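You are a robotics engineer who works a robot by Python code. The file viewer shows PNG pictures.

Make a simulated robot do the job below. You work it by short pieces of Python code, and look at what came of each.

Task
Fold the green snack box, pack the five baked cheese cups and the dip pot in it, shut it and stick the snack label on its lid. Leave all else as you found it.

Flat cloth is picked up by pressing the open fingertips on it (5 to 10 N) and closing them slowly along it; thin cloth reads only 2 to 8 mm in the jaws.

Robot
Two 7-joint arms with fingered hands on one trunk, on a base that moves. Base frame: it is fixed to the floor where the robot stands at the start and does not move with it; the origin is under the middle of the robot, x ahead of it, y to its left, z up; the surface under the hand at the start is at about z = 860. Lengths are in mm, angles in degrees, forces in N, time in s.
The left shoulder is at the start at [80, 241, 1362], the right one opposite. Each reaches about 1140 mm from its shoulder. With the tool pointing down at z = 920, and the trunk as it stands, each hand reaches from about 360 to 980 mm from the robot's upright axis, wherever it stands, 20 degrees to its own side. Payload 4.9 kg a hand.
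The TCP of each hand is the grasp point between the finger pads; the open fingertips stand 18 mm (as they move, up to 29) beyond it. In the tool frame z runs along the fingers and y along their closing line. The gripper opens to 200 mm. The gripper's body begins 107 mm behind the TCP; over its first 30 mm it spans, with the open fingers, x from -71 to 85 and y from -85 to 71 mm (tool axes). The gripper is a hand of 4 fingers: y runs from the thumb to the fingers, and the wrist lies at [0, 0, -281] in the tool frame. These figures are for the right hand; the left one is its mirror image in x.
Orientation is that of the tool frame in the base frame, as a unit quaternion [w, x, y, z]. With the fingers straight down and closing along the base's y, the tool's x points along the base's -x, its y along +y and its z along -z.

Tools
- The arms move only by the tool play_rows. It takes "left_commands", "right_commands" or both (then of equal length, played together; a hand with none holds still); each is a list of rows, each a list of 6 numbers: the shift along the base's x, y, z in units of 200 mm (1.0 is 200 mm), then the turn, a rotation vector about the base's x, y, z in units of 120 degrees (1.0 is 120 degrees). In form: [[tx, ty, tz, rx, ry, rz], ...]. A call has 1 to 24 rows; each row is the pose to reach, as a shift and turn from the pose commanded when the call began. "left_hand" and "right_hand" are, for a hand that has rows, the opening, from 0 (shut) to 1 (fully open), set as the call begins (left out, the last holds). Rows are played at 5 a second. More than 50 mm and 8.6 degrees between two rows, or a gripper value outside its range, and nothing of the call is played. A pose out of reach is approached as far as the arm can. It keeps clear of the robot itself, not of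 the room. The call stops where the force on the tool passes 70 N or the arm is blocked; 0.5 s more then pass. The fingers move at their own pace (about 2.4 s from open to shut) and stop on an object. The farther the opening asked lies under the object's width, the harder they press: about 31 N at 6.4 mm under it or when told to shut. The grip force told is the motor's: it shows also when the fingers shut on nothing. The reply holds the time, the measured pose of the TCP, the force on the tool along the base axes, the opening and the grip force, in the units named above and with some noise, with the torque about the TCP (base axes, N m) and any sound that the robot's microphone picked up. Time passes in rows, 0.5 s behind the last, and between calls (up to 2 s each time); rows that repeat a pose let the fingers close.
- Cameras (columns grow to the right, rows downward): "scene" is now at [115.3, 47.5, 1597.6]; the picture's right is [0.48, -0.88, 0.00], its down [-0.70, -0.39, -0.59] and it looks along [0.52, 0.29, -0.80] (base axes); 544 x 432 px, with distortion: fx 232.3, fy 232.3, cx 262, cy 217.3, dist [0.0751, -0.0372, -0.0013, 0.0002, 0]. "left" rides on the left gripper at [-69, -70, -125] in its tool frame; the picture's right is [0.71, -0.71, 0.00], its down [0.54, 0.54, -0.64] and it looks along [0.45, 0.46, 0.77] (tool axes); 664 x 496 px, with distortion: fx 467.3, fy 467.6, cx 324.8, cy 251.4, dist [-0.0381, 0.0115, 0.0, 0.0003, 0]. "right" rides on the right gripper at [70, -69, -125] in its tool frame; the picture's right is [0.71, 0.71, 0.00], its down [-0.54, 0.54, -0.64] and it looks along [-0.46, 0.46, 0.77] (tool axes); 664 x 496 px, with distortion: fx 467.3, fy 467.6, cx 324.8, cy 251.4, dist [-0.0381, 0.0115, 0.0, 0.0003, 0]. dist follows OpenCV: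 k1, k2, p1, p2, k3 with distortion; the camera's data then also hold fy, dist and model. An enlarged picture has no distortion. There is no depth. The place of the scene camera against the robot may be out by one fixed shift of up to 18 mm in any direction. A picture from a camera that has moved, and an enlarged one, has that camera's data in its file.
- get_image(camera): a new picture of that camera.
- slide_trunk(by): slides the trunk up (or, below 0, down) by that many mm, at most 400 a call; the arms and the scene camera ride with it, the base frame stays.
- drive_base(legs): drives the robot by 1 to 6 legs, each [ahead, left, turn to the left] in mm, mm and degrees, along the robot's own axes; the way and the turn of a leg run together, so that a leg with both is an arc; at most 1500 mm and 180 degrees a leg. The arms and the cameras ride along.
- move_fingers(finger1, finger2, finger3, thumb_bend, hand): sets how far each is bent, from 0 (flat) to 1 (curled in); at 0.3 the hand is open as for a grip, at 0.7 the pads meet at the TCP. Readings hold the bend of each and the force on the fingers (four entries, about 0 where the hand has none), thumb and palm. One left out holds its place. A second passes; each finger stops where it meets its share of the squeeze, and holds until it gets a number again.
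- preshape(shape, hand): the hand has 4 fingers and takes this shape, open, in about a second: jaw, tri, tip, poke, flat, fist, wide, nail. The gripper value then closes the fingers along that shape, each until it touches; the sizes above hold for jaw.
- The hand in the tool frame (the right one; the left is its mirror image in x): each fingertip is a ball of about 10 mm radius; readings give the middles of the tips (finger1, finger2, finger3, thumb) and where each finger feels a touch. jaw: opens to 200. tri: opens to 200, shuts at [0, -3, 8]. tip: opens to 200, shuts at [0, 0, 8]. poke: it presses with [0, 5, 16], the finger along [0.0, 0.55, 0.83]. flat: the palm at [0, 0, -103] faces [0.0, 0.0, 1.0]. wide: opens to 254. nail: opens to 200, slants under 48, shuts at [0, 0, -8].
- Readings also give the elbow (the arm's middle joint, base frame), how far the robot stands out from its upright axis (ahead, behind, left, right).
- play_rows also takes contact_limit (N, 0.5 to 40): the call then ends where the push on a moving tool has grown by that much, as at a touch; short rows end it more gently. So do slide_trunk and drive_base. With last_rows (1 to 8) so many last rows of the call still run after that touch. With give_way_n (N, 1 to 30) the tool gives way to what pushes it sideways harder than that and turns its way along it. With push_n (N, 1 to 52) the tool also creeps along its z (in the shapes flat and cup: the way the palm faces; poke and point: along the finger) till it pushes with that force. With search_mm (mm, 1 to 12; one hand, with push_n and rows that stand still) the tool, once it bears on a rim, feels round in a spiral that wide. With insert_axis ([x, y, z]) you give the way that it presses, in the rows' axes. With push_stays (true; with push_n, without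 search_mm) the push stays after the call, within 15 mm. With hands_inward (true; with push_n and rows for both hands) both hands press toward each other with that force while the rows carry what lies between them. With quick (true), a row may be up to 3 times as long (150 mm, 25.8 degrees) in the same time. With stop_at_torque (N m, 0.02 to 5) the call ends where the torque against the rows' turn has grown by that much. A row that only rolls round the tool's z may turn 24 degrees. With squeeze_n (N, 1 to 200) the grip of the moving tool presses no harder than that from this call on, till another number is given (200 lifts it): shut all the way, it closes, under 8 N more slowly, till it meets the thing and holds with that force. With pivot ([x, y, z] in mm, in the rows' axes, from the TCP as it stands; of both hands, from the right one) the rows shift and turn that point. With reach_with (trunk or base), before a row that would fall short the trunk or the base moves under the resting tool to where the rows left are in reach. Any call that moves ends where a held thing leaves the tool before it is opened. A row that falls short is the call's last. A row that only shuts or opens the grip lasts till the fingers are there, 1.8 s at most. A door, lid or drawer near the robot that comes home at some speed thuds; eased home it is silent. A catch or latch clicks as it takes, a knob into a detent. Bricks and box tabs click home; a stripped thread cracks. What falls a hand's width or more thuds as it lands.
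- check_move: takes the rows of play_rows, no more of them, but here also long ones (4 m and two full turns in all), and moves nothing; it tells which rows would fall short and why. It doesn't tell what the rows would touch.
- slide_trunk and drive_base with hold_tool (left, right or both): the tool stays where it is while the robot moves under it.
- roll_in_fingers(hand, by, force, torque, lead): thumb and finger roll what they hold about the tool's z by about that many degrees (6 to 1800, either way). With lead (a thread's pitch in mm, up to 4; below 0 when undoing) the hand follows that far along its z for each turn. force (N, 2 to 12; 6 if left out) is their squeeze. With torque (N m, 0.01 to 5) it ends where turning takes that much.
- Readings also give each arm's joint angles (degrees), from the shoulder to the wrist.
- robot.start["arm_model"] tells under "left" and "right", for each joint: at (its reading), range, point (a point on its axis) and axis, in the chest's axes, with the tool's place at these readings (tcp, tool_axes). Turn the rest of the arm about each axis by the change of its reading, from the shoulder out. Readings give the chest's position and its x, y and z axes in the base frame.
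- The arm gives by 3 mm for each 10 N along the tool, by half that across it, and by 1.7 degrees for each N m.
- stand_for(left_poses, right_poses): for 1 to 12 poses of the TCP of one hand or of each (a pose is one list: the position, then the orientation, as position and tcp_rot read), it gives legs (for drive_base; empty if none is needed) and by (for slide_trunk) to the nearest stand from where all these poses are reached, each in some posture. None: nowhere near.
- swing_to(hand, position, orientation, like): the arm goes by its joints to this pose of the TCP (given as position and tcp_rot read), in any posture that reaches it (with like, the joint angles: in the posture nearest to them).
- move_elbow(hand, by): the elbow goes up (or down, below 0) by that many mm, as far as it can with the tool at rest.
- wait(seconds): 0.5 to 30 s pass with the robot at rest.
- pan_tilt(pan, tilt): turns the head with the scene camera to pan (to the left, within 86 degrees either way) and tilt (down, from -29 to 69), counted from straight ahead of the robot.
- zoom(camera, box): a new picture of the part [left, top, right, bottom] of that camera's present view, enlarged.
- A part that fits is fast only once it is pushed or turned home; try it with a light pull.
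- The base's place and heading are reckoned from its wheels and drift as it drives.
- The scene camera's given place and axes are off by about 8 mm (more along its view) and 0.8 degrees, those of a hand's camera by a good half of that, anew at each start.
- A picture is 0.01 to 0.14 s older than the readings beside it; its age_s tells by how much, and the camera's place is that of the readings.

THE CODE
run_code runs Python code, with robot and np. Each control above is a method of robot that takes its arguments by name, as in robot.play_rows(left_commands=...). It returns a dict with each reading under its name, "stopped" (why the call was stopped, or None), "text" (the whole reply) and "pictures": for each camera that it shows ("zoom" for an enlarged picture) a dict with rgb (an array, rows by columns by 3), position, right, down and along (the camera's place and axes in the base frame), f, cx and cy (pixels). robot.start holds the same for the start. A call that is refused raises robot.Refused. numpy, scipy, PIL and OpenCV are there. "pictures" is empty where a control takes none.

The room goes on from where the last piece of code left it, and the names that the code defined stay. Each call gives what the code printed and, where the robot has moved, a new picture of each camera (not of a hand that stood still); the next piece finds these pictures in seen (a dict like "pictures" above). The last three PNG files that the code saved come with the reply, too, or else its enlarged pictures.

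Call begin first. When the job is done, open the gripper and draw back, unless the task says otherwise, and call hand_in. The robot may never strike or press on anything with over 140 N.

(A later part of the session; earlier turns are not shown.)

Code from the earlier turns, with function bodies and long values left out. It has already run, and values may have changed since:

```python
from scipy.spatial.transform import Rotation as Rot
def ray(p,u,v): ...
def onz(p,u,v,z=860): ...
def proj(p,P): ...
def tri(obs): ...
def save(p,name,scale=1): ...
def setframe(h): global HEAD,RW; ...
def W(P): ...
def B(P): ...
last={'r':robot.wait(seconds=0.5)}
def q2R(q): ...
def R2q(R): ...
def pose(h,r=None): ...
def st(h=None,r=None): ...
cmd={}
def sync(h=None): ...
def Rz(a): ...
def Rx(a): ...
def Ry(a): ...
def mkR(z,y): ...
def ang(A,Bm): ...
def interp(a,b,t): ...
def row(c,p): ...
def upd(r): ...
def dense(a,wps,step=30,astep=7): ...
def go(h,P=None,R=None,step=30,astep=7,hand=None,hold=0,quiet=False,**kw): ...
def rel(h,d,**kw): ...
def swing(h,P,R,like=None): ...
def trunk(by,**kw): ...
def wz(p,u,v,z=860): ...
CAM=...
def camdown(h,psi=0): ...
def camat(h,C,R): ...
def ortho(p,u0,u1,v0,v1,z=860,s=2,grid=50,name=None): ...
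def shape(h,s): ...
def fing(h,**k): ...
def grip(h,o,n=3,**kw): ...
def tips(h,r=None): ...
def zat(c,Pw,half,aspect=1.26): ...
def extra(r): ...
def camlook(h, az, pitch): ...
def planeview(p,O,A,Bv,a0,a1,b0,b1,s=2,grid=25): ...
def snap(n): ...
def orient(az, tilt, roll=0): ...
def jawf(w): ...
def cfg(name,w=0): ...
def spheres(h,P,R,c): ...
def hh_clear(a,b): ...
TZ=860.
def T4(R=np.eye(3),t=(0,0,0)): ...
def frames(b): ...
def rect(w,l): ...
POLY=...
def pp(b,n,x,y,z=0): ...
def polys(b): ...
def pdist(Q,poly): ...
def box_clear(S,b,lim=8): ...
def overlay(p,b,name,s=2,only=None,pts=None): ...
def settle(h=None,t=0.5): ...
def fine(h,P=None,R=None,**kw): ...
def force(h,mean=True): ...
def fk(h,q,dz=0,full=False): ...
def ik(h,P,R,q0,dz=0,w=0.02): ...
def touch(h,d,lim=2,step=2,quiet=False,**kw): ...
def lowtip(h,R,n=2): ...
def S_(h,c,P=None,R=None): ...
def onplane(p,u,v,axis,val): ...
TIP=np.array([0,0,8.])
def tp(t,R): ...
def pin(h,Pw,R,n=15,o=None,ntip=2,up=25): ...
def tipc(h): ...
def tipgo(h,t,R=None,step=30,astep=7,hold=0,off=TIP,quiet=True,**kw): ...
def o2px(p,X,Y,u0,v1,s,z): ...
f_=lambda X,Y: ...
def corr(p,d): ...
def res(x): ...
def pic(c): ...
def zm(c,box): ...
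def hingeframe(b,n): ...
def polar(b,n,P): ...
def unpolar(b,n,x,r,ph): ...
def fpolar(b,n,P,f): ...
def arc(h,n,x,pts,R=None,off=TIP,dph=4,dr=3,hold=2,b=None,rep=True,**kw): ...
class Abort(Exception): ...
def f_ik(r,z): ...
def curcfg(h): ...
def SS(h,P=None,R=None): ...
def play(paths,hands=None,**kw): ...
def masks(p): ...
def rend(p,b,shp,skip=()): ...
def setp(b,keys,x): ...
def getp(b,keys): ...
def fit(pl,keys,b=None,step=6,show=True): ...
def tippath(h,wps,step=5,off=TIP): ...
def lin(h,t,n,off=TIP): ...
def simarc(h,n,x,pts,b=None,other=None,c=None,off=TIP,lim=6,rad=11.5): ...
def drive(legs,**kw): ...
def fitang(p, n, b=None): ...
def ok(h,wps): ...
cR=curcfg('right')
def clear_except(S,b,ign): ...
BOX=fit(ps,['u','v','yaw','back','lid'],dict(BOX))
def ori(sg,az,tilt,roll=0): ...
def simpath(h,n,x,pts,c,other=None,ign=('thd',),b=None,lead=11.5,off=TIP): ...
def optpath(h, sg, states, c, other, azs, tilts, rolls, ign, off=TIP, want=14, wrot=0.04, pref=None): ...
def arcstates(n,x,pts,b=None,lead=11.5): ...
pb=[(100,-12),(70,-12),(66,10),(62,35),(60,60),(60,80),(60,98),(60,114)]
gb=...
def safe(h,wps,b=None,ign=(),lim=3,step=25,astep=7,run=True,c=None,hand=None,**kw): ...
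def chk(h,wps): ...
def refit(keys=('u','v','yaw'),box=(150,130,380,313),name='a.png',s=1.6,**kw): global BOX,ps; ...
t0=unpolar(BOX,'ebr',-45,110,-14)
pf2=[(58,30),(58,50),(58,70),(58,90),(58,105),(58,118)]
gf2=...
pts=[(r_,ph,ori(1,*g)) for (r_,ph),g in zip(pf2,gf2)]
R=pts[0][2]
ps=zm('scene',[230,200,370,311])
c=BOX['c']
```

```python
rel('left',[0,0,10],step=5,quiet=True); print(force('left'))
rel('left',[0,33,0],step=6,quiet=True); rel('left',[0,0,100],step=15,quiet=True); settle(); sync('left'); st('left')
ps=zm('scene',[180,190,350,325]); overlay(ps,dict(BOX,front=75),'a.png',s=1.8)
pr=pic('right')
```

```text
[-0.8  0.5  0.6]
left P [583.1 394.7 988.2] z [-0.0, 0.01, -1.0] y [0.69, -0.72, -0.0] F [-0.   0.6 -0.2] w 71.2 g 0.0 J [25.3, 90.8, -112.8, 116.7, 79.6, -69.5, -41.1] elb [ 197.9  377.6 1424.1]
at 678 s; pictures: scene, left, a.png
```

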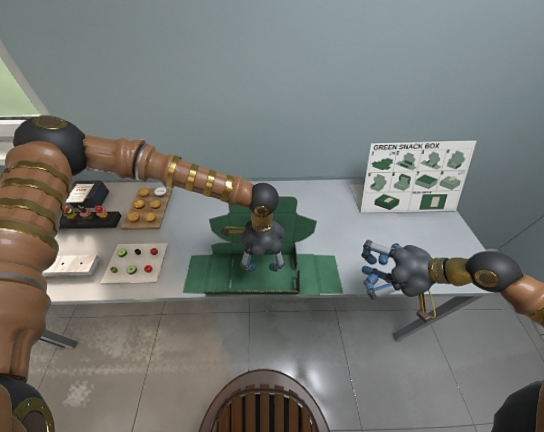

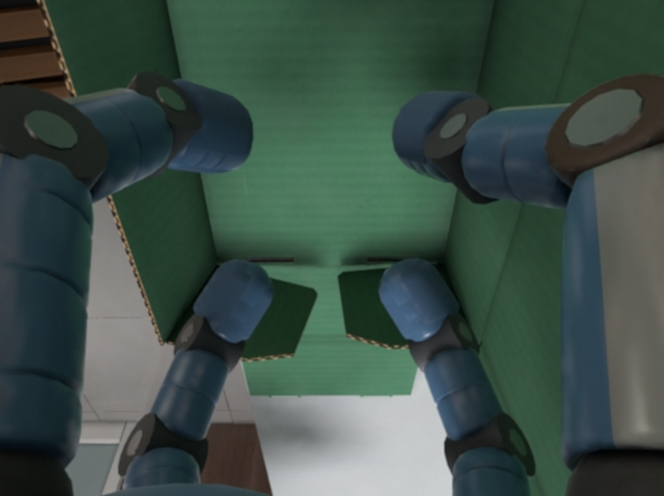

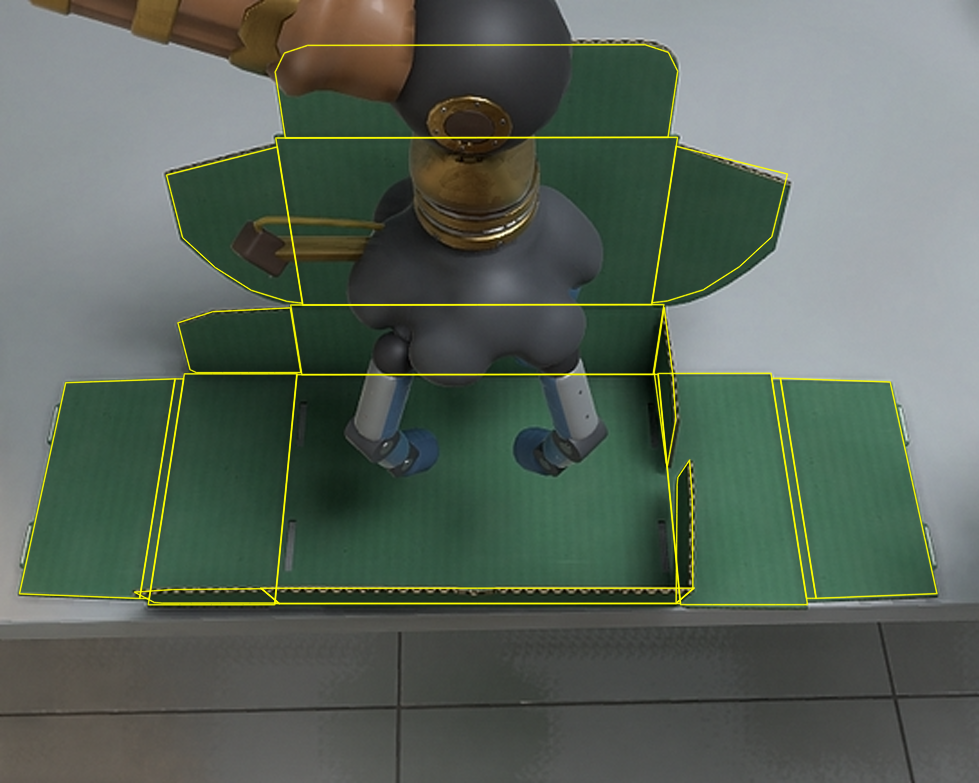

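```python
BOX['front']=74
rel('left',[0,-20,60],quiet=True)
go('right',cmd['right'][0]+[0,60,80],quiet=True); go('left',cmd['left'][0]+[0,0,50],quiet=True)
drive([[-130,0,0]]); trunk(-70); settle(); sync(); st()
refit(('u','v','yaw','back'),box=(160,140,370,307))
RP=Rz(BOX['yaw'])@orient(0,0,45)
PP=pp(BOX,'base',-30,0,12.5)+[0,0,8]; SP=spheres('left',PP,RP,cfg('jaw',70)); print(box_clear(SP,BOX,20))
po=[(55,106),(55,90),(55,65),(55,40),(55,15),(55,-12)]
sts=[(unpolar(BOX,'efr',52,r_,ph),dict(BOX,efr=min(86,ph-12))) for r_,ph in po]
go_=optpath('right',1,sts,cR,SP,range(90,211,15),(-10,0,10,20,30,40),range(-90,181,30),[('efr',['thd'])])
```

```text
base [ 577.  -260.9    0. ] 42.1
left P [ 579.2  245.9 1026.6] z [-0.0, 0.0, -1.0] y [0.69, -0.72, -0.0] F [-0.1  0.4  0.2] w 71.2 g 0.0 J [27.7, 98.8, -102.9, 123.2, 90.0, -74.5, -39.7] elb [ 176.3  243.1 1420.2]
right P [ 900.5  257.2 1035.6] z [-0.49, 0.41, -0.76] y [-0.59, 0.49, 0.64] F [-0.   0.1  0.4] w 0.1 g 0.0 J [96.8, 80.3, -102.6, 135.0, 84.5, -49.1, -16.3] elb [1258.3 -212.8 1276.7]
fit {'u': 584.4, 'v': 401.0, 'yaw': -1.0, 'back': 84.8}
{'base': (0.0, 'f1d'), 'table': (3.0, 'f1d')}
[((210, -10, -90), 12.6), ((210, -10, -90), 11.7), ((210, -10, -90), 15.3), ((120, 0, 180), 16.0), ((210, 10, -90), 17.1), ((210, 10, -90), 14.1)]
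at 686 s; pictures: scene, right, left, a.png
```

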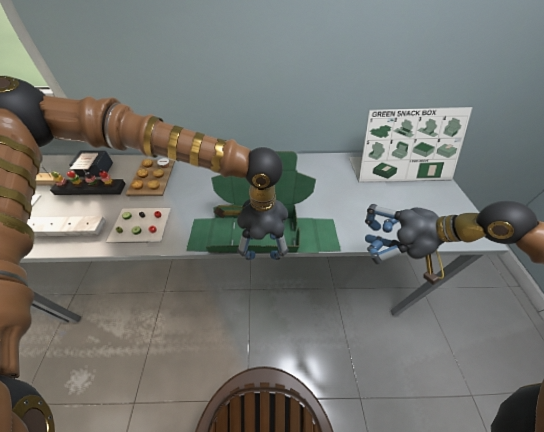

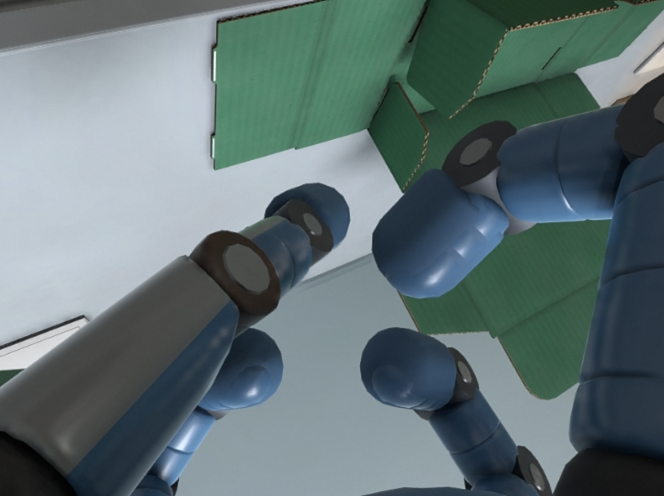

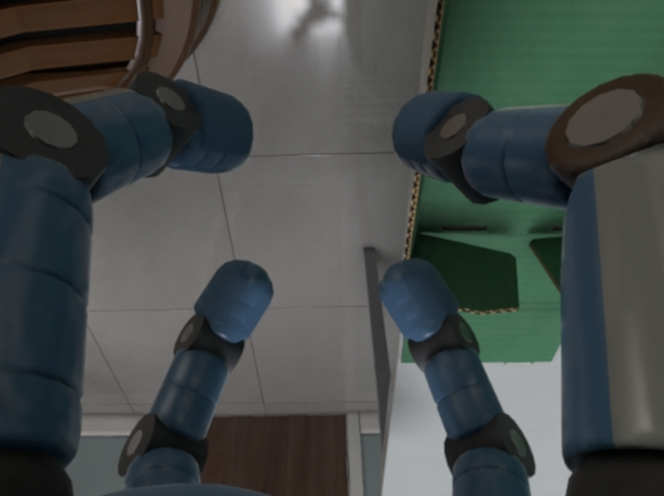

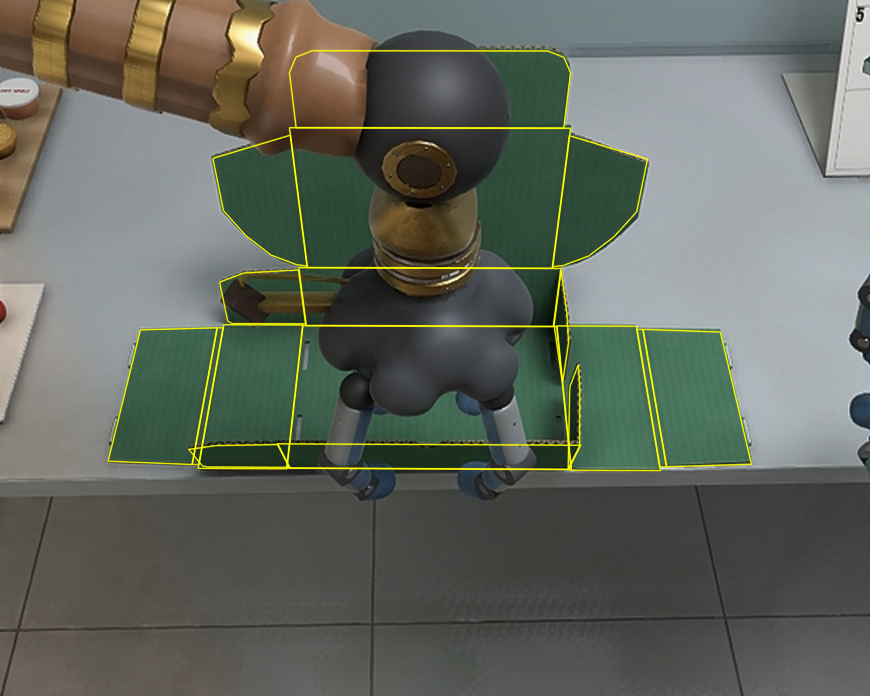

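```python
def unpin(h,up=22):
    sync(h); rel(h,[0,0,up],step=8,quiet=True); settle(); sync(h); print('unpinned',pose(h)[0],force(h))
PP=pp(BOX,'base',-45,0,12.5)+[0,0,8]
safe('left',[(PP+[0,0,130],RP)]); pin('left',pp(BOX,'base',-45,0,12.5),RP,n=22,ntip=4,up=25)
gs=[(210,-5,-90),(210,-5,-90),(210,-5,-90),(210,0,-90),(210,10,-90),(210,10,-90)]
pts=[(r_,ph,ori(1,*g)) for (r_,ph),g in zip(po,gs)]
for (t,b),pt in zip(sts,pts):
    S=SS('right',tp(t,pt[2]),pt[2]); print(t,clear_except(S,b,[('efr',['thd'])]),hh_clear(S,SS('left')))
R=pts[0][2]; t0=unpolar(BOX,'efr',52,55,108)
safe('right',[(tp([820,330,1050],ori(1,210,10,0)),ori(1,210,10,0)),(tp([760,340,1020],R),R),(tp(t0+[0,0,70],R),R),(tp(t0,R),R)],run=False)
ok('right',[(tp([820,330,1050],ori(1,210,10,0)),ori(1,210,10,0)),(tp([760,340,1020],R),R),(tp(t0,R),R)]+[(tp(t,pt[2]),pt[2]) for (t,b),pt in zip(sts,pts)])
safe('right',[(tp([820,330,1050],ori(1,210,10,0)),ori(1,210,10,0)),(tp([760,340,1020],R),R),(tp(t0+[0,0,70],R),R)]); fine('right',quiet=True)
tipgo('right',t0,step=8,contact_limit=2,quiet=False)
arc('right','efr',52,pts[1:4],hold=1); arc('right','efr',52,pts[4:],hold=2)
arc('right','efr',52,[(55,30,pts[4][2])],hold=2)
ps=zm('scene',[230,180,350,275]); overlay(ps,dict(BOX,efr=0),'a.png',s=1.8)
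```

```text
>> stopped in row 5 (left hand): the force on the tool changed by as much as was asked; the commanded pose now lies on the row's line, as far along as the tool got
pinned [[570.5, 369.2, 874.6], [507.5, 368.9, 874.7], [571.6, 432.6, 874.9], [508.6, 432.4, 875.0]] [-0.8 -0.9 19.9]
[691.9 353.8 926.1] (15.5, 'efr', 'thm') (np.float64(29.1), 'palm', 'palm')
[707.1 355.6 926.6] (10.3, 'efr', 'thm') (np.float64(40.2), 'f3p', 'f2p')
[730.2 350.2 925.2] (14.5, 'efr', 'thm') (np.float64(59.3), 'f3p', 'f2p')
[748.9 336.  921.2] (16.0, 'front', 'f3m') (np.float64(85.1), 'f3p', 'f2p')
[759.5 315.5 915.4] (16.8, 'efr', 'thm') (np.float64(112.3), 'f3p', 'f2p')
[759.8 290.8 908.3] (13.9, 'efr', 'thm') (np.float64(124.5), 'palm', 'palm')
[689.8 352.6 927.9] [-0.4 -0.1  0.3]
pol [53.2 54.4 40.1] f(x,r,t) [0.2 0.4 0.4] other [-0.3  0.3 22.6] 
pol [ 53.1  55.4 -10.5] f(x,r,t) [-0.4 -0.3  0.2] other [-1.1 -0.4 22.3] 
pol [53.3 54.8 32.1] f(x,r,t) [ 0.3 -0.2  0. ] other [-1.3 -0.4 22.4]
at 718 s; pictures: scene, right, left, a.png
```

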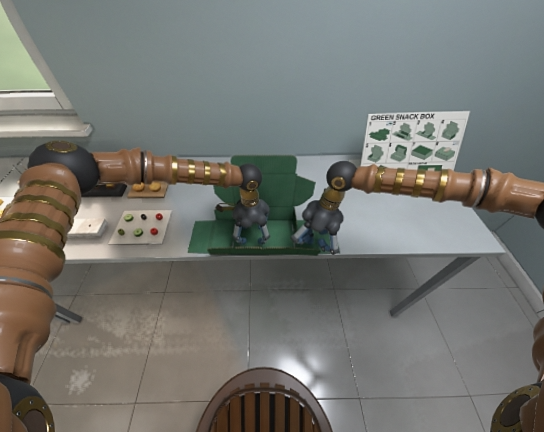

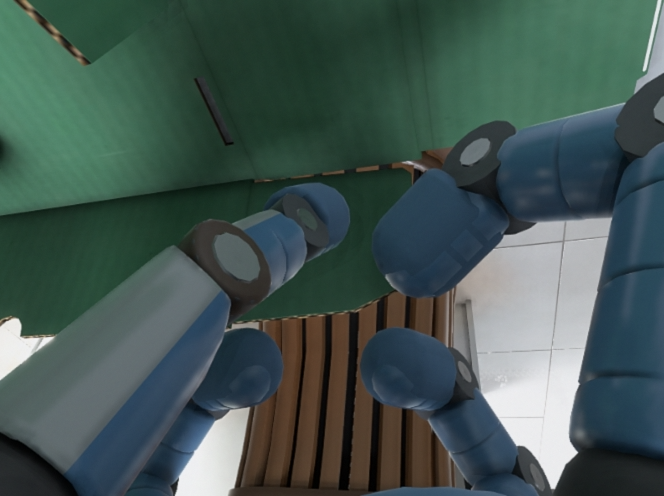

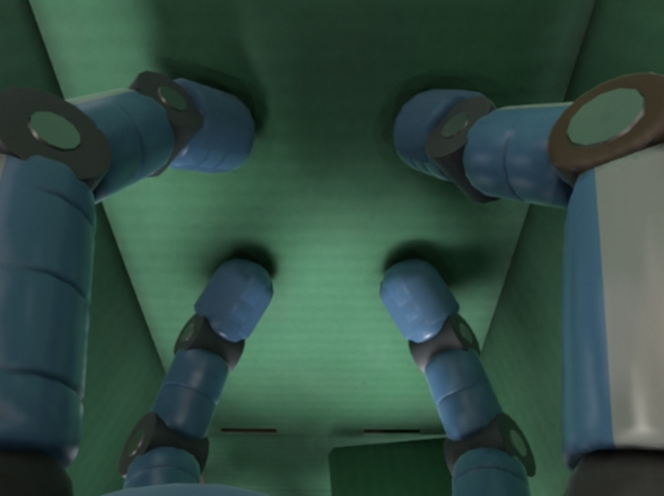

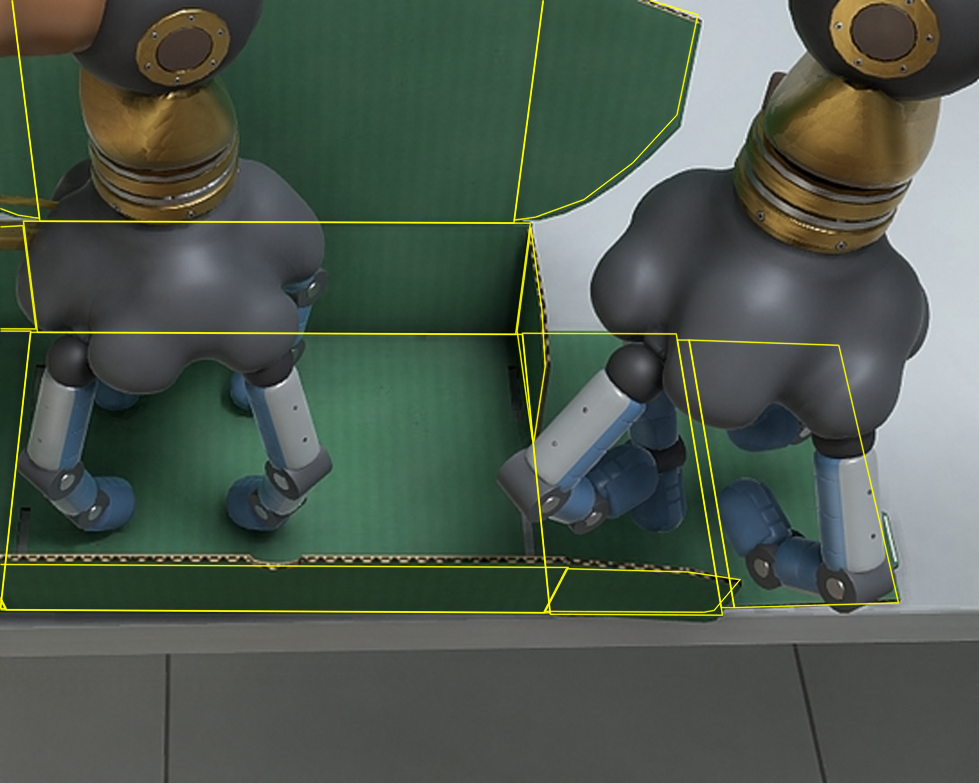

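```python
BOX['efr']=-3;BOX['front']=76
safe('right',[(cmd['right'][0]+[10,0,90],None),(tp([800,300,1030],ori(1,190,10,0)),ori(1,190,10,0)),(tp([760,230,980],ori(1,120,45,0)),ori(1,120,45,0))])
unpin('left'); grip('left',0.04,6)
RP2=ori(-1,180,22,-45); print(RP2@CAM['left'][0])
tpin=pp(BOX,'base',-25,11,12.5); SP=SS('left',tpin-lowtip('left',RP2),RP2); print(box_clear(SP,dict(BOX,front=127),15))
pw=[(64,55),(64,75),(64,90),(64,104),(64,116)]
gw=optpath('right',1,arcstates('front',-5,pw),cR,SP,range(90,141,10),range(40,71,10),(-45,-30,-15,0,15,30,45),[('front',['thd'])],want=18)
pts=[(r_,ph,ori(1,*g)) for (r_,ph),g in zip(pw,gw)]
print(chk('right',[(tp(unpolar(BOX,'front',-5,r_,ph),R),R) for r_,ph,R in pts]).split('\n')[0])
```

```text
Traceback (most recent call last):
  File "code80", line 3, in <module>
    safe('right',[(cmd['right'][0]+[10,0,90],None),(tp([800,300,1030],ori(1,190,10,0)),ori(1,190,10,0)),(tp([760,230,980],ori(1,120,45,0)),ori(1,120,45,0))])
    ~~~~^^^^^^^^^^^^^^^^^^^^^^^^^^^^^^^^^^^^^^^^^^^^^^^^^^^^^^^^^^^^^^^^^^^^^^^^^^^^^^^^^^^^^^^^^^^^^^^^^^^^^^^^^^^^^^^^^^^^^^^^^^^^^^^^^^^^^^^^^^^^^^^^^^^^^
  File "code72", line 11, in safe
    ok(h,ww)
    ~~^^^^^^
  File "code58", line 6, in ok
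    if not t.startswith('every'): raise Abort(t)
                                  ^^^^^^^^^^^^^^
Abort: right hand would fall short: row 12 (row 12: joint 4 at its end (1 is at the shoulder); short by 15.0 mm and 12.0 degrees; the last pose is in reach with the trunk moved by 50.0 mm; with reach_with the robot looks for a place from which the rows are in reach) (of 12 rows)
at 718 s; pictures: scene
```

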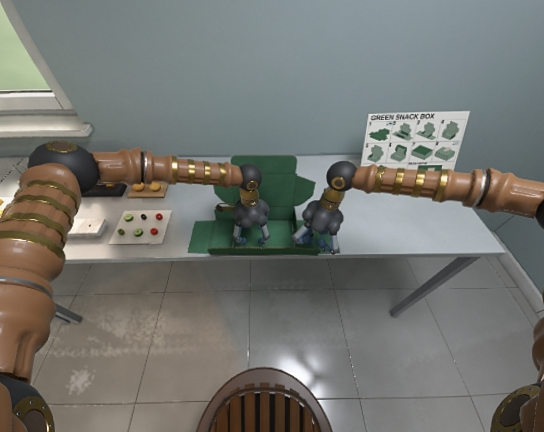

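```python
safe('right',[(cmd['right'][0]+[10,0,90],None),(tp([820,380,1030],ori(1,190,10,0)),ori(1,190,10,0))])
unpin('left'); grip('left',0.04,6); rel('left',[0,-10,110],quiet=True)
drive([[-70,0,0]])
refit(('u','v','yaw','back'),box=(165,130,365,290))
safe('right',[(tp([760,230,960],ori(1,120,45,0)),ori(1,120,45,0))])
RP2=ori(-1,180,22,-45); print(RP2@CAM['left'][0])
tpin=pp(BOX,'base',-25,11,12.5); SP=SS('left',tpin-lowtip('left',RP2),RP2); print(box_clear(SP,dict(BOX,front=127),15))
pw=[(64,55),(64,75),(64,90),(64,104),(64,116)]
gw=optpath('right',1,arcstates('front',-5,pw),cR,SP,range(90,141,10),range(40,71,10),(-45,-30,-15,0,15,30,45),[('front',['thd'])],want=18)
pts=[(r_,ph,ori(1,*g)) for (r_,ph),g in zip(pw,gw)]
print(chk('right',[(tp(unpolar(BOX,'front',-5,r_,ph),R),R) for r_,ph,R in pts]).split('\n')[0])
```

```text
unpinned [539.3 401.  894.6] [-0.  -0.4 -0.3]
base [ 572.6 -328.3    0. ] 42.0
fit {'u': 584.0, 'v': 401.0, 'yaw': -1.0, 'back': 84.8}
[-137.9    3.1   79.1]
{'base': (-0.2, 'f1d'), 'front': (-0.2, 'f1p'), 'lid': (11.9, 'palm'), 'table': (2.8, 'f1d')}
[((100, 70, 45), 31.6), ((100, 70, 45), 22.9), ((100, 70, 45), 22.2), ((100, 70, 45), 20.1), ((100, 70, 45), 17.0)]
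every row is in reach (of 8 rows)
at 733 s; pictures: scene, right, left, a.png
```

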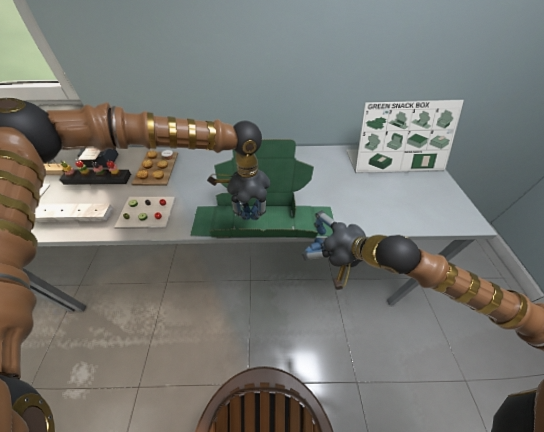

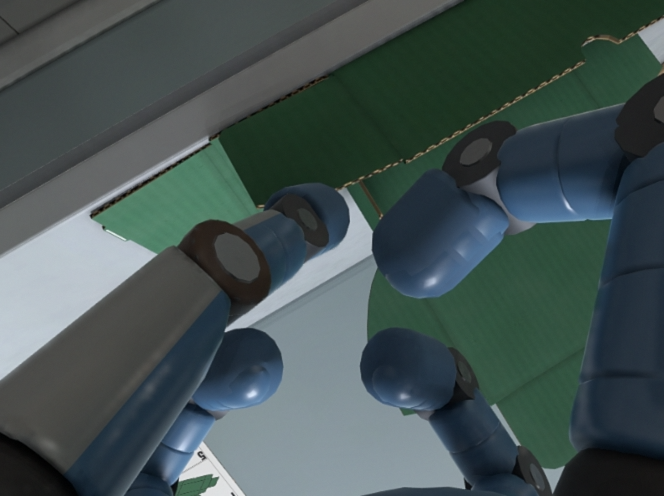

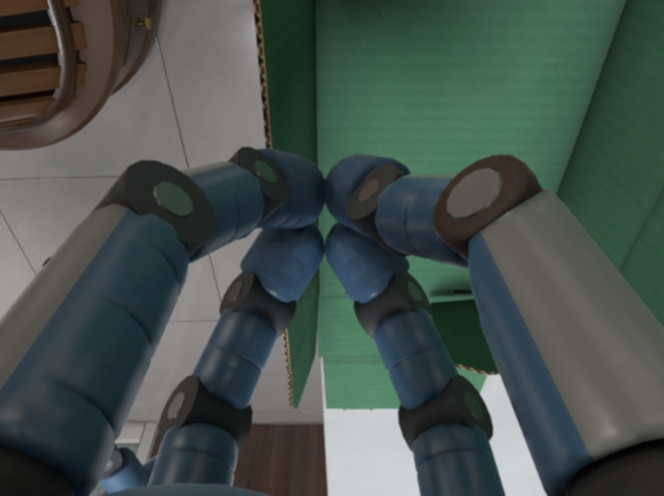

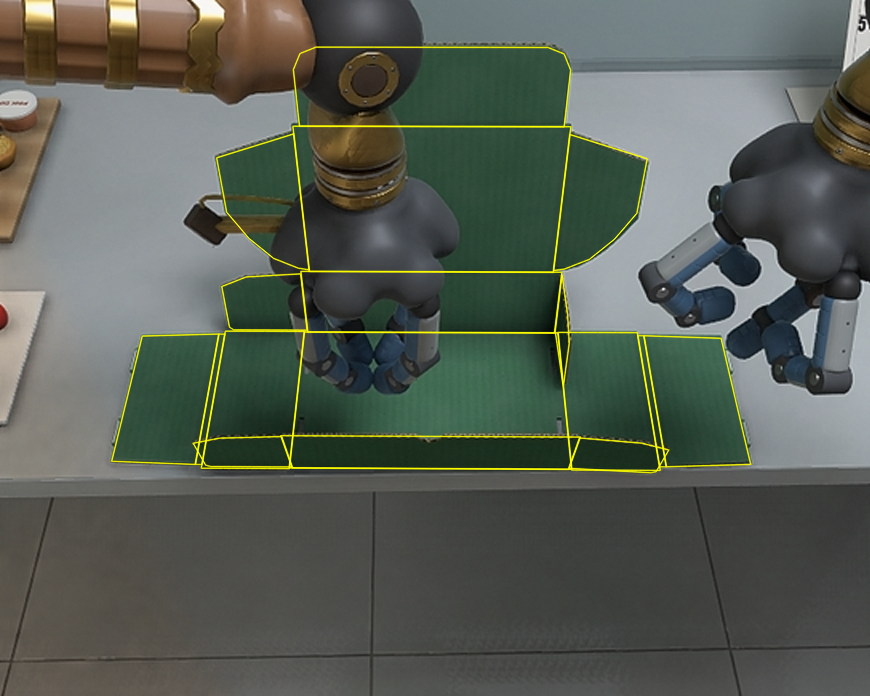

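```python
tpin=pp(BOX,'base',-15,14,12.5); PP=tpin-lowtip('left',RP2)
safe('left',[(PP+[0,-10,110],RP2),(PP+[0,0,25],RP2)]); pin('left',tpin,RP2,n=25,up=25)
R=ori(1,100,66,40); t0=unpolar(BOX,'front',-22,64,50)
safe('right',[(tp(t0+[30,-40,20],R),R),(tp(t0,R),R)]); fine('right',quiet=True)
for ph in (90,105,113.5): arc('right','front',-22,[(64,ph)],hold=3)
arc('right','front',-22,[(64,55)],hold=3)
refit(('u','v','yaw','back'),box=(190,160,340,280),front=90,s=1.8)
```

```text
>> stopped in row 5 (left hand): the force on the tool changed by as much as was asked; the commanded pose now lies on the row's line, as far along as the tool got
pinned [[571.5, 407.0, 874.5], [571.1, 424.1, 876.0]] [-3.   1.9 21. ]
pol [-21.2  63.5  88.6] f(x,r,t) [ 0.3 -0.1 -1.4] other [-0.9 -0.1 24.4] 
pol [-21.9  63.2 105. ] f(x,r,t) [-0.  -0.1 -2.9] other [-1.2  0.5 23.9] 
pol [-23.5  62.8 112.4] f(x,r,t) [-0.4 -0.2 -3.7] other [-0.8 -0.1 24.6] 
pol [-23.5  63.   53.1] f(x,r,t) [-0.1  0.1 -0.4] other [-1.2  0.3 24.7] 
fit {'u': 584.4, 'v': 401.8, 'yaw': -1.0, 'back': 85.9}
at 755 s; pictures: scene, right, left, a.png
```

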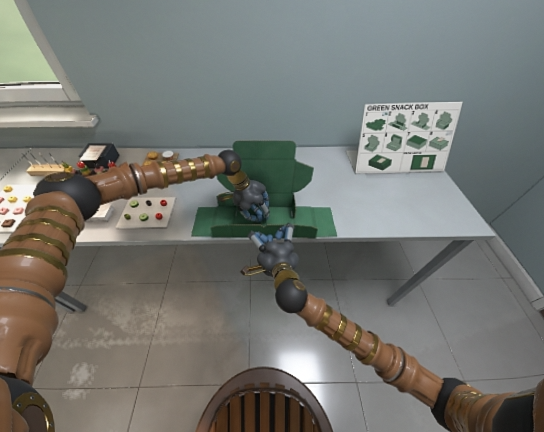

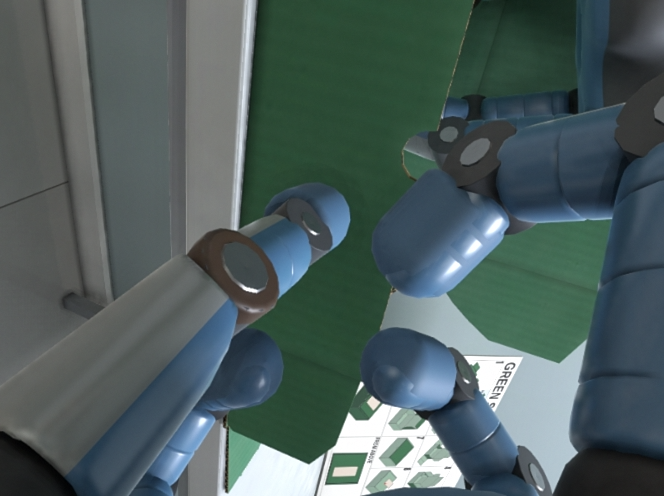

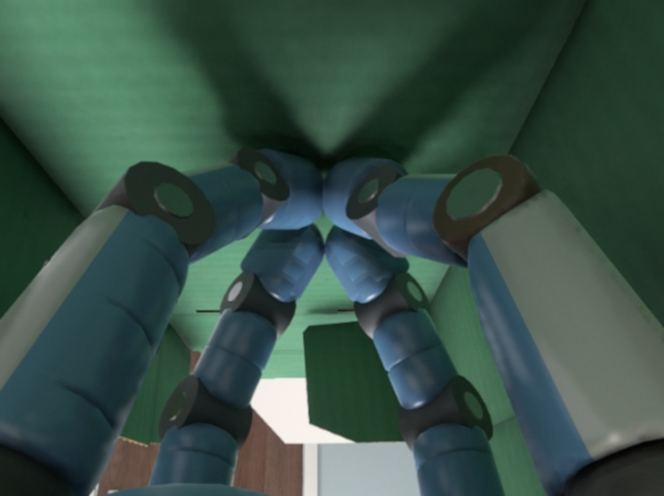

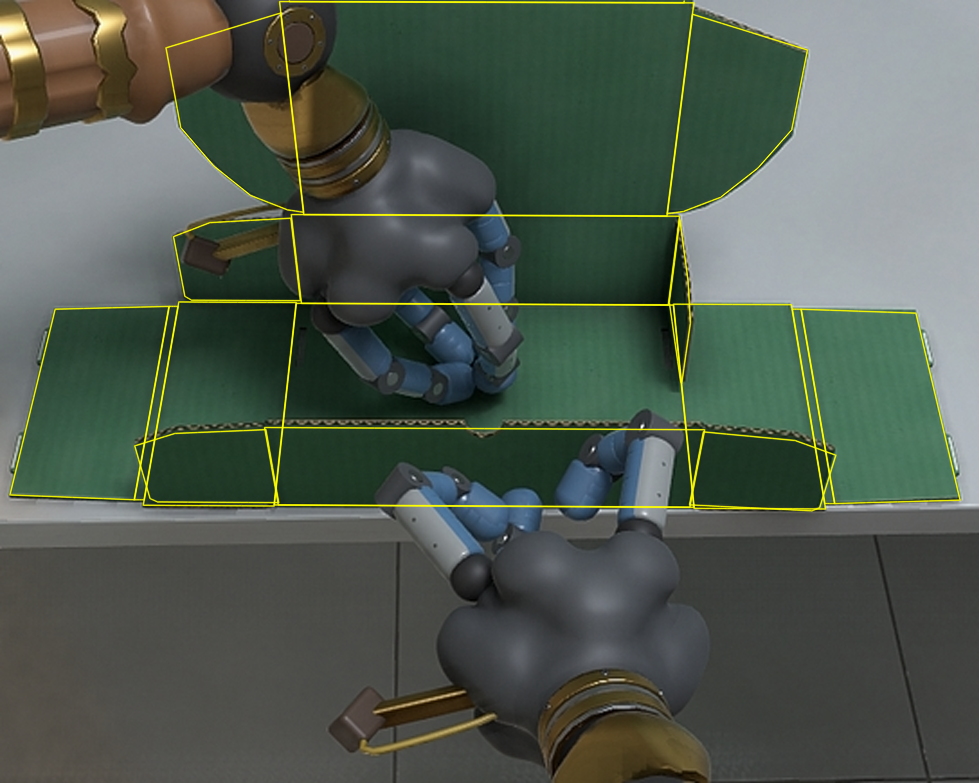

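```python
BOX['front']=92
safe('right',[(cmd['right'][0]+[20,-30,10],None)])
unpin('left'); RP=Rz(BOX['yaw'])@orient(0,0,45); PP=pp(BOX,'base',-40,2,12.5)+[0,0,8]
safe('left',[(PP+[0,0,25],RP)]); grip('left',0.35,6); pin('left',pp(BOX,'base',-40,2,12.5),RP,n=24,ntip=4,up=20)
pf=[(60,-18),(60,10),(60,35),(60,60),(60,80),(60,100),(60,119)]
gf=optpath('right',1,arcstates('efr',42,pf),cR,SS('left'),range(110,201,10),range(20,61,10),(-45,-30,-15,0,15),[('efr',['thd'])])
pts=[(r_,ph,ori(1,*g)) for (r_,ph),g in zip(pf,gf)];R=pts[0][2]
safe('right',[(tp(unpolar(BOX,'efr',42,70,-40),R),R),(tp(unpolar(BOX,'efr',42,60,-20),R),R)]); fine('right',quiet=True)
for sl_ in (pts[:2],pts[2:3],pts[3:5],pts[5:]): arc('right','efr',42,sl_,hold=2)
arc('right','efr',42,pts[5:2:-1],hold=2)
refit(('u','v','yaw','back'),box=(190,160,340,280),efr=88,s=1.8)
```

```text
unpinned [575.2 414.8 895.3] [ 0.1  0.1 -0. ]
  >> stopped in row 6 (left hand): the force on the tool changed by as much as was asked; the commanded pose now lies on the row's line, as far along as the tool got
pinned [[516.0, 438.9, 873.5], [576.4, 376.9, 873.8], [578.9, 437.0, 874.0], [515.6, 376.0, 874.4]] [-1.3  0.5 21. ]
[((130, 40, -30), 14.9), ((140, 40, -30), 15.3), ((150, 40, -30), 18.0), ((160, 40, -30), 15.7), ((170, 40, -30), 14.2), ((180, 20, -30), 11.5), ((190, 20, -30), 7.4)]
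pol [42.4 61.1  8.9] f(x,r,t) [ 0.2 -0.1 -0. ] other [ 2.2 -1.9 24.7] 
pol [43.3 59.  33.2] f(x,r,t) [-0.   0.1 -0.8] other [ 1.  -0.2 23.9] 
pol [42.1 59.8 77.8] f(x,r,t) [ 0.2 -0.3 -0.7] other [-0.4 -0.7 23.6] 
pol [ 40.   58.4 117.9] f(x,r,t) [ 0.4 -0.2 -0.8] other [ 0.3  0.8 23.1] 
pol [42.7 58.4 58. ] f(x,r,t) [0.  0.1 0. ] other [-0.   0.9 23.6] 
fit {'u': 584.4, 'v': 401.8, 'yaw': -1.0, 'back': 85.9}
at 788 s; pictures: scene, right, left, a.png
```

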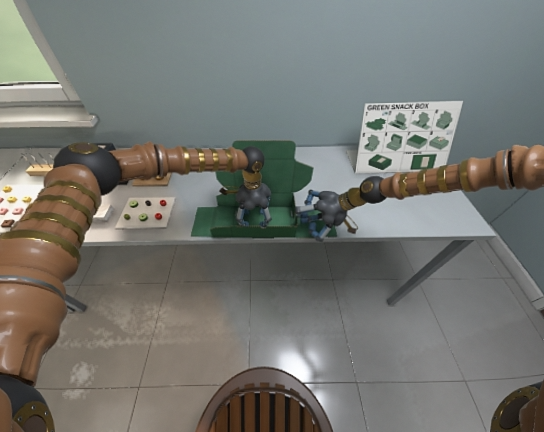

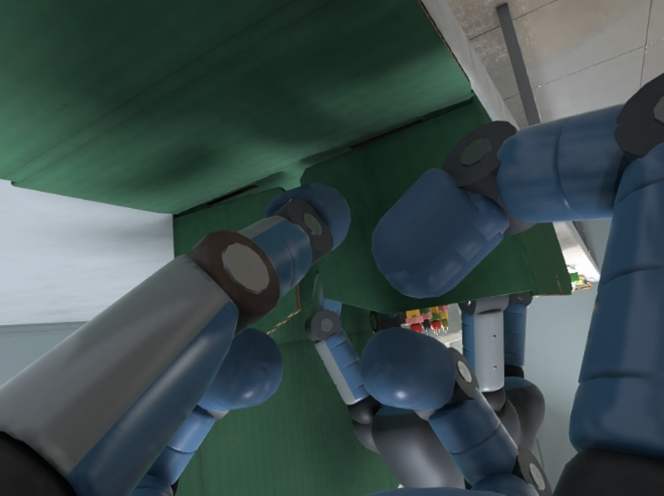

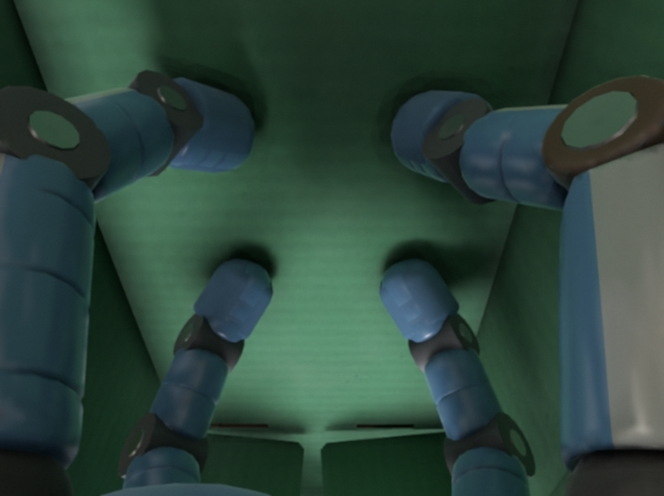

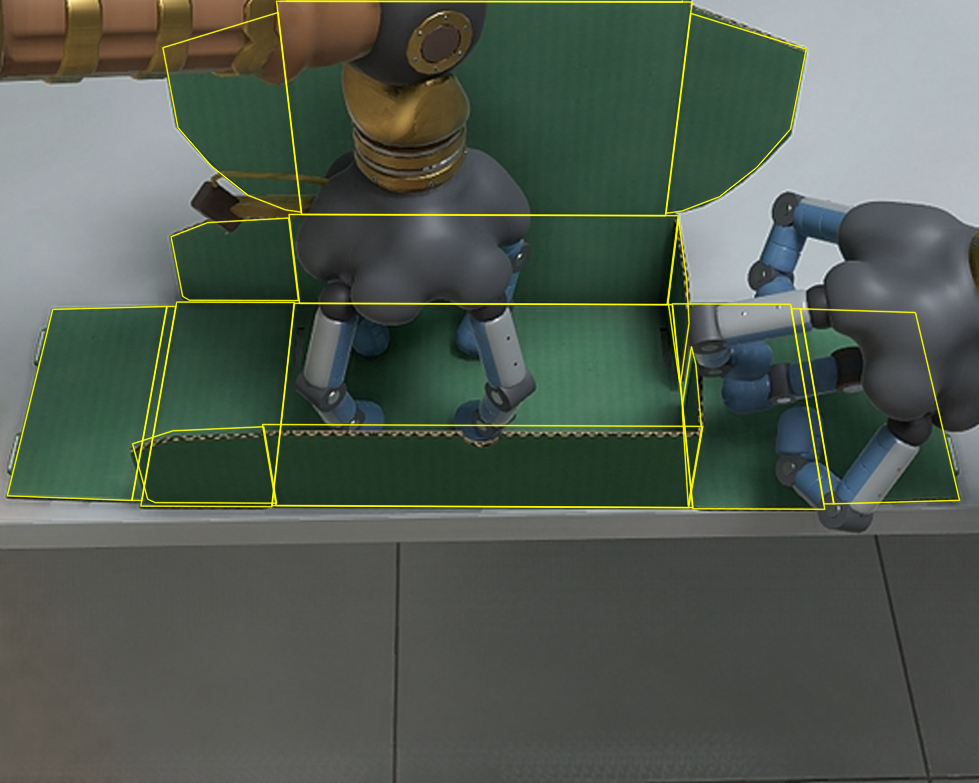

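```python
BOX['front']=88;BOX['efr']=87
safe('right',[(cmd['right'][0]+[70,-10,20],None)])
unpin('left'); safe('left',[(cmd['left'][0]+[0,-15,110],None),([340,400,1020],orient(0,25,0))]); grip('left',1.0,10); shape('left','poke'); settle(t=1); print(last['r']['left_fingertips'])
Rq={1:ori(1,175,40,0),-1:ori(-1,175,40,0)};H={1:'right',-1:'left'}
for sg in (1,-1):
    h=H[sg];t=pp(BOX,'base',sg*255,100);t[2]=878
    safe(h,[(tp(t+[sg*10,0,60],Rq[sg]),Rq[sg]),(tp(t,Rq[sg]),Rq[sg])],ign=[('*',['thd'])]); fine(h,quiet=True); touch(h,[0,0,-13],lim=1.5,step=1,quiet=True); print(tips(h)[3])
zl=tipc('left')[2];zr=tipc('right')[2]
c=BOX['c'];vt=366+77+5.5
play({'left':lin('left',[c[0]-255,vt,zl],16),'right':lin('right',[c[0]+255,vt,zr],16)}); print(tips('left')[3],tips('right')[3])
play({'left':lin('left',[c[0]-275,vt+15,950],5),'right':lin('right',[c[0]+275,vt+15,950],5)})
refit(('u','v','yaw','back'),box=(165,130,365,290),c=np.array([c[0],366.]),yaw=0)
```

```text
unpinned [545.2 403.7 893.4] [0.1 0.2 0. ]
[[-35.4, 0.4, -38.1], [0.4, 34.1, -38.8], [33.8, -1.0, -38.6], [0.0, -0.1, 7.6]]
  >> stopped in row 11 (right hand): the force on the tool changed by as much as was asked; the commanded pose now lies on the row's line, as far along as the tool got
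[841.3 497.4 870.1]
  >> stopped in row 13 (left hand): the force on the tool changed by as much as was asked; the commanded pose now lies on the row's line, as far along as the tool got
[333.2 506.2 871.2]
[328.4 450.4 869.7] [839.1 448.4 871. ]
fit {'u': 585.1, 'v': 369.4, 'yaw': 0.2, 'back': 85.1}
at 820 s; pictures: scene, right, left, a.png
```

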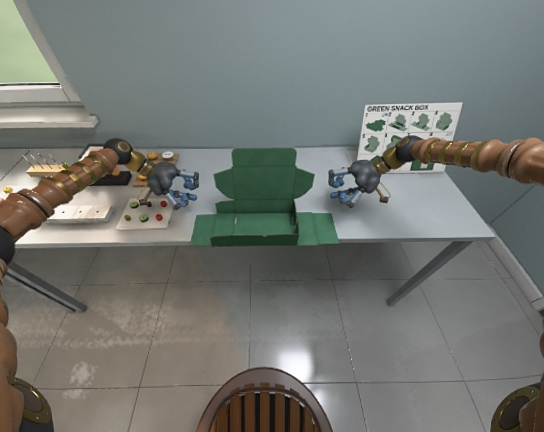

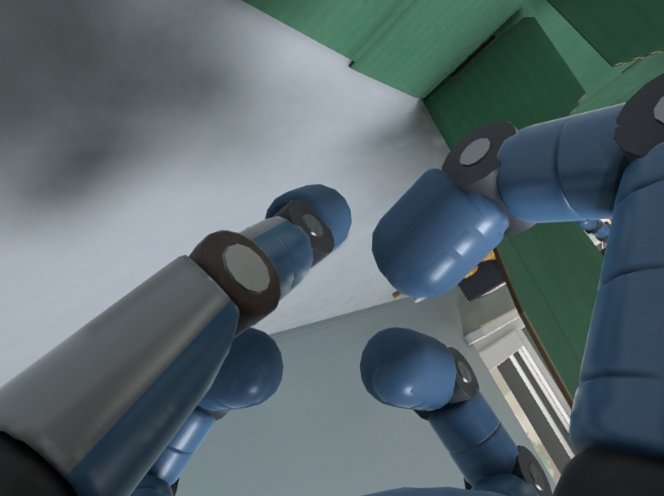

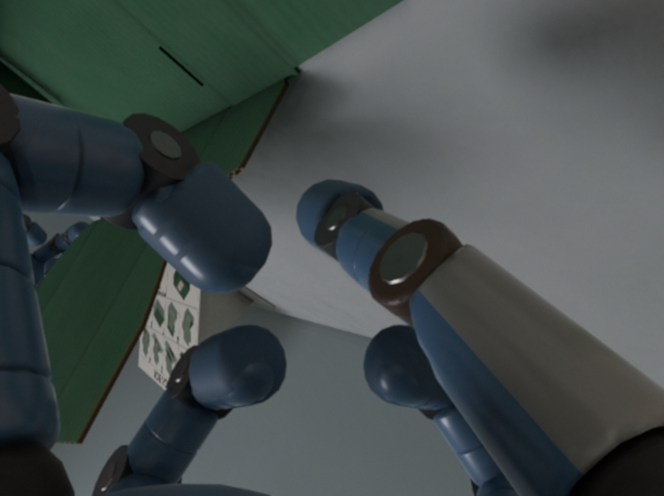

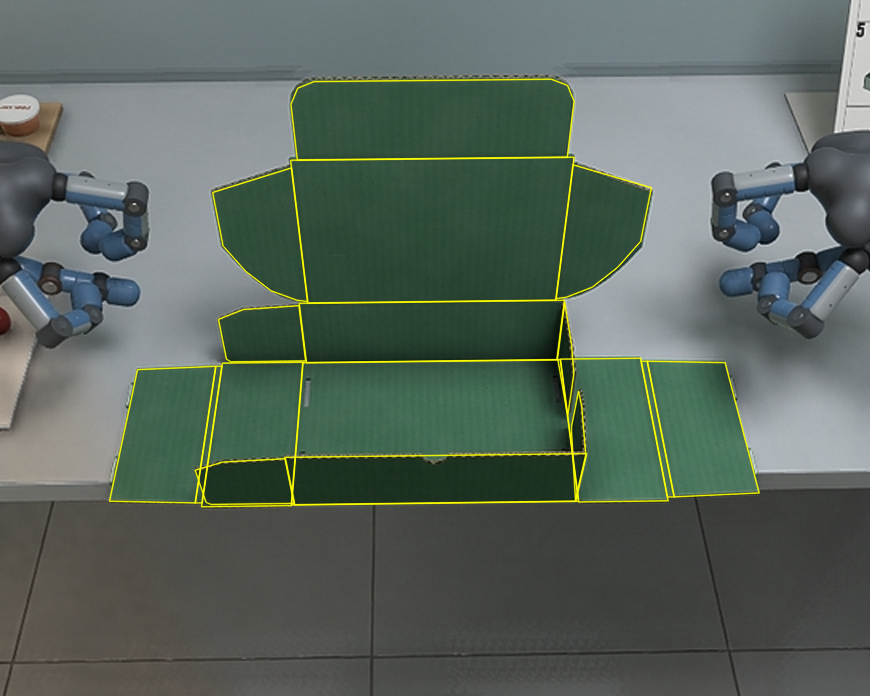

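```python
OBST={'fruitboard':([-70,366,860],[194,540,870]),'fruit':([-40,390,860],[168,510,897]),'cups':([-20,590,860],[185,875,905]),'skewers':([-420,560,860],[-10,860,960]),'card':([1030,715,860],[1480,930,1150])}
def obst_d(X,rad):
    d=np.full(len(X),999.)
    for k,(lo,hi) in OBST.items(): d=np.minimum(d,np.linalg.norm(np.maximum(0,np.maximum(np.array(lo)-X,X-np.array(hi))),axis=1)-rad)
    return np.minimum(d,930-X[:,1]-rad)
_ce=clear_except
def clear_except(S,b,ign):
    best=_ce(S,b,ign);d=obst_d(S[0],S[1]);i=d.argmin()
    return (round(float(d[i]),1),'obst',S[2][i]) if d[i]<best[0] else best
def optpath(h,sg,states,c,other,azs,tilts,rolls,ign,off=TIP,want=14,wrot=0.04,pref=None):
    from scipy.spatial.distance import cdist
    G=[(a,t,r) for a in azs for t in tilts for r in rolls];Rs=[ori(sg,*g) for g in G]
    Q=Rot.from_matrix(np.array(Rs)).as_quat();D=np.degrees(2*np.arccos(np.clip(np.abs(Q@Q.T),0,1)))
    C=[];CL=[];S0=spheres(h,np.zeros(3),np.eye(3),c);N=np.array(S0[2])
    for t,b in states:
        F=frames(b)
        flat=(np.einsum('gij,kj->gki',np.array(Rs),S0[0]-off)+t).reshape(-1,3);rad=np.tile(S0[1],len(G));NN=np.tile(N,len(G))
        d=np.where(flat[:,1]+rad<313,999,flat[:,2]-rad-TZ)
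        for pn,parts in ign:
            if pn in('table','*'): d=np.where(np.isin(NN,parts),99,d)
        d=np.minimum(d,obst_d(flat,rad))
        for n in POLY:
            L=(flat-F[n][:3,3])@F[n][:3,:3];dd=np.hypot(pdist(L[:,:2],POLY[n]),L[:,2])-rad-1.5
            for pn,parts in ign:
                if pn==n or pn=='*': dd=np.where(np.isin(NN,parts),99,dd)
            d=np.minimum(d,dd)
        if other is not None: d=np.minimum(d,(cdist(flat,other[0])-other[1]).min(1)-rad)
        cl=d.reshape(len(G),-1).min(1);CL.append(cl);cc=np.maximum(0,want-cl)**2*0.3
        if pref is not None: cc=cc+pref(np.array(G,float))
        C.append(cc)
    acc=C[0].copy();bk=[]
    for k in range(1,len(C)):
        M=acc[:,None]+wrot*D**2/10;bk.append(M.argmin(0));acc=M.min(0)+C[k]
    i=acc.argmin();idx=[i]
    for bb in bk[::-1]: i=bb[i];idx.append(i)
    idx=idx[::-1];print([(G[i],round(float(CL[k][i]),1)) for k,i in enumerate(idx)]);return [G[i] for i in idx]
safe('right',[([870,400,1030],orient(180,10,-20))]); shape('right','jaw'); settle(t=1); grip('right',0.35,9)
RPr=ori(1,180,0,-45); print(RPr@CAM['right'][0])
PP=pp(BOX,'base',40,4,12.5)+[0,0,8]
safe('right',[(PP+[0,-8,125],RPr),(PP+[0,0,25],RPr)]); pin('right',pp(BOX,'base',40,4,12.5),RPr,n=24,ntip=4,up=20)
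cL=curcfg('left')
pb=[(100,-12),(70,-12),(66,10),(62,35),(60,60),(60,80),(60,98),(60,116)]
gb=optpath('left',-1,arcstates('ebl',45,pb),cL,SS('right'),range(140,211,10),range(20,71,10),(-45,-30,-15,0,15,30),[('ebl',['thd'])])
pf=[(60,-18),(60,10),(60,35),(60,60),(60,80),(60,100),(60,117)]
gf=optpath('left',-1,arcstates('efl',-46,pf,dict(BOX,ebl=88)),cL,SS('right'),range(110,201,10),range(20,61,10),(-45,-30,-15,0,15),[('efl',['thd'])])
print(chk('left',[(tp(unpolar(BOX,'ebl',45,r_,ph),ori(-1,*g)),ori(-1,*g)) for (r_,ph),g in zip(pb,gb)]).split('\n')[0])
print(chk('left',[(tp(unpolar(BOX,'efl',-46,r_,ph),ori(-1,*g)),ori(-1,*g)) for (r_,ph),g in zip(pf,gf)]).split('\n')[0])
```

```text
[ 98.3  -0.3 125. ]
Traceback (most recent call last):
  File "code85", line 41, in <module>
    safe('right',[(PP+[0,-8,125],RPr),(PP+[0,0,25],RPr)]); pin('right',pp(BOX,'base',40,4,12.5),RPr,n=24,ntip=4,up=20)
    ~~~~^^^^^^^^^^^^^^^^^^^^^^^^^^^^^^^^^^^^^^^^^^^^^^^^^
  File "code72", line 7, in safe
    if cl[0]<min(lim,d0-0.5): raise Abort('box clearance %s at %s'%(cl,P))
                              ^^^^^^^^^^^^^^^^^^^^^^^^^^^^^^^^^^^^^^^^^^^^
Abort: box clearance (-0.2, 'dr', 'f3p') at [ 796.5  389.7 1023.1]
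at 829 s; pictures: scene, right
```

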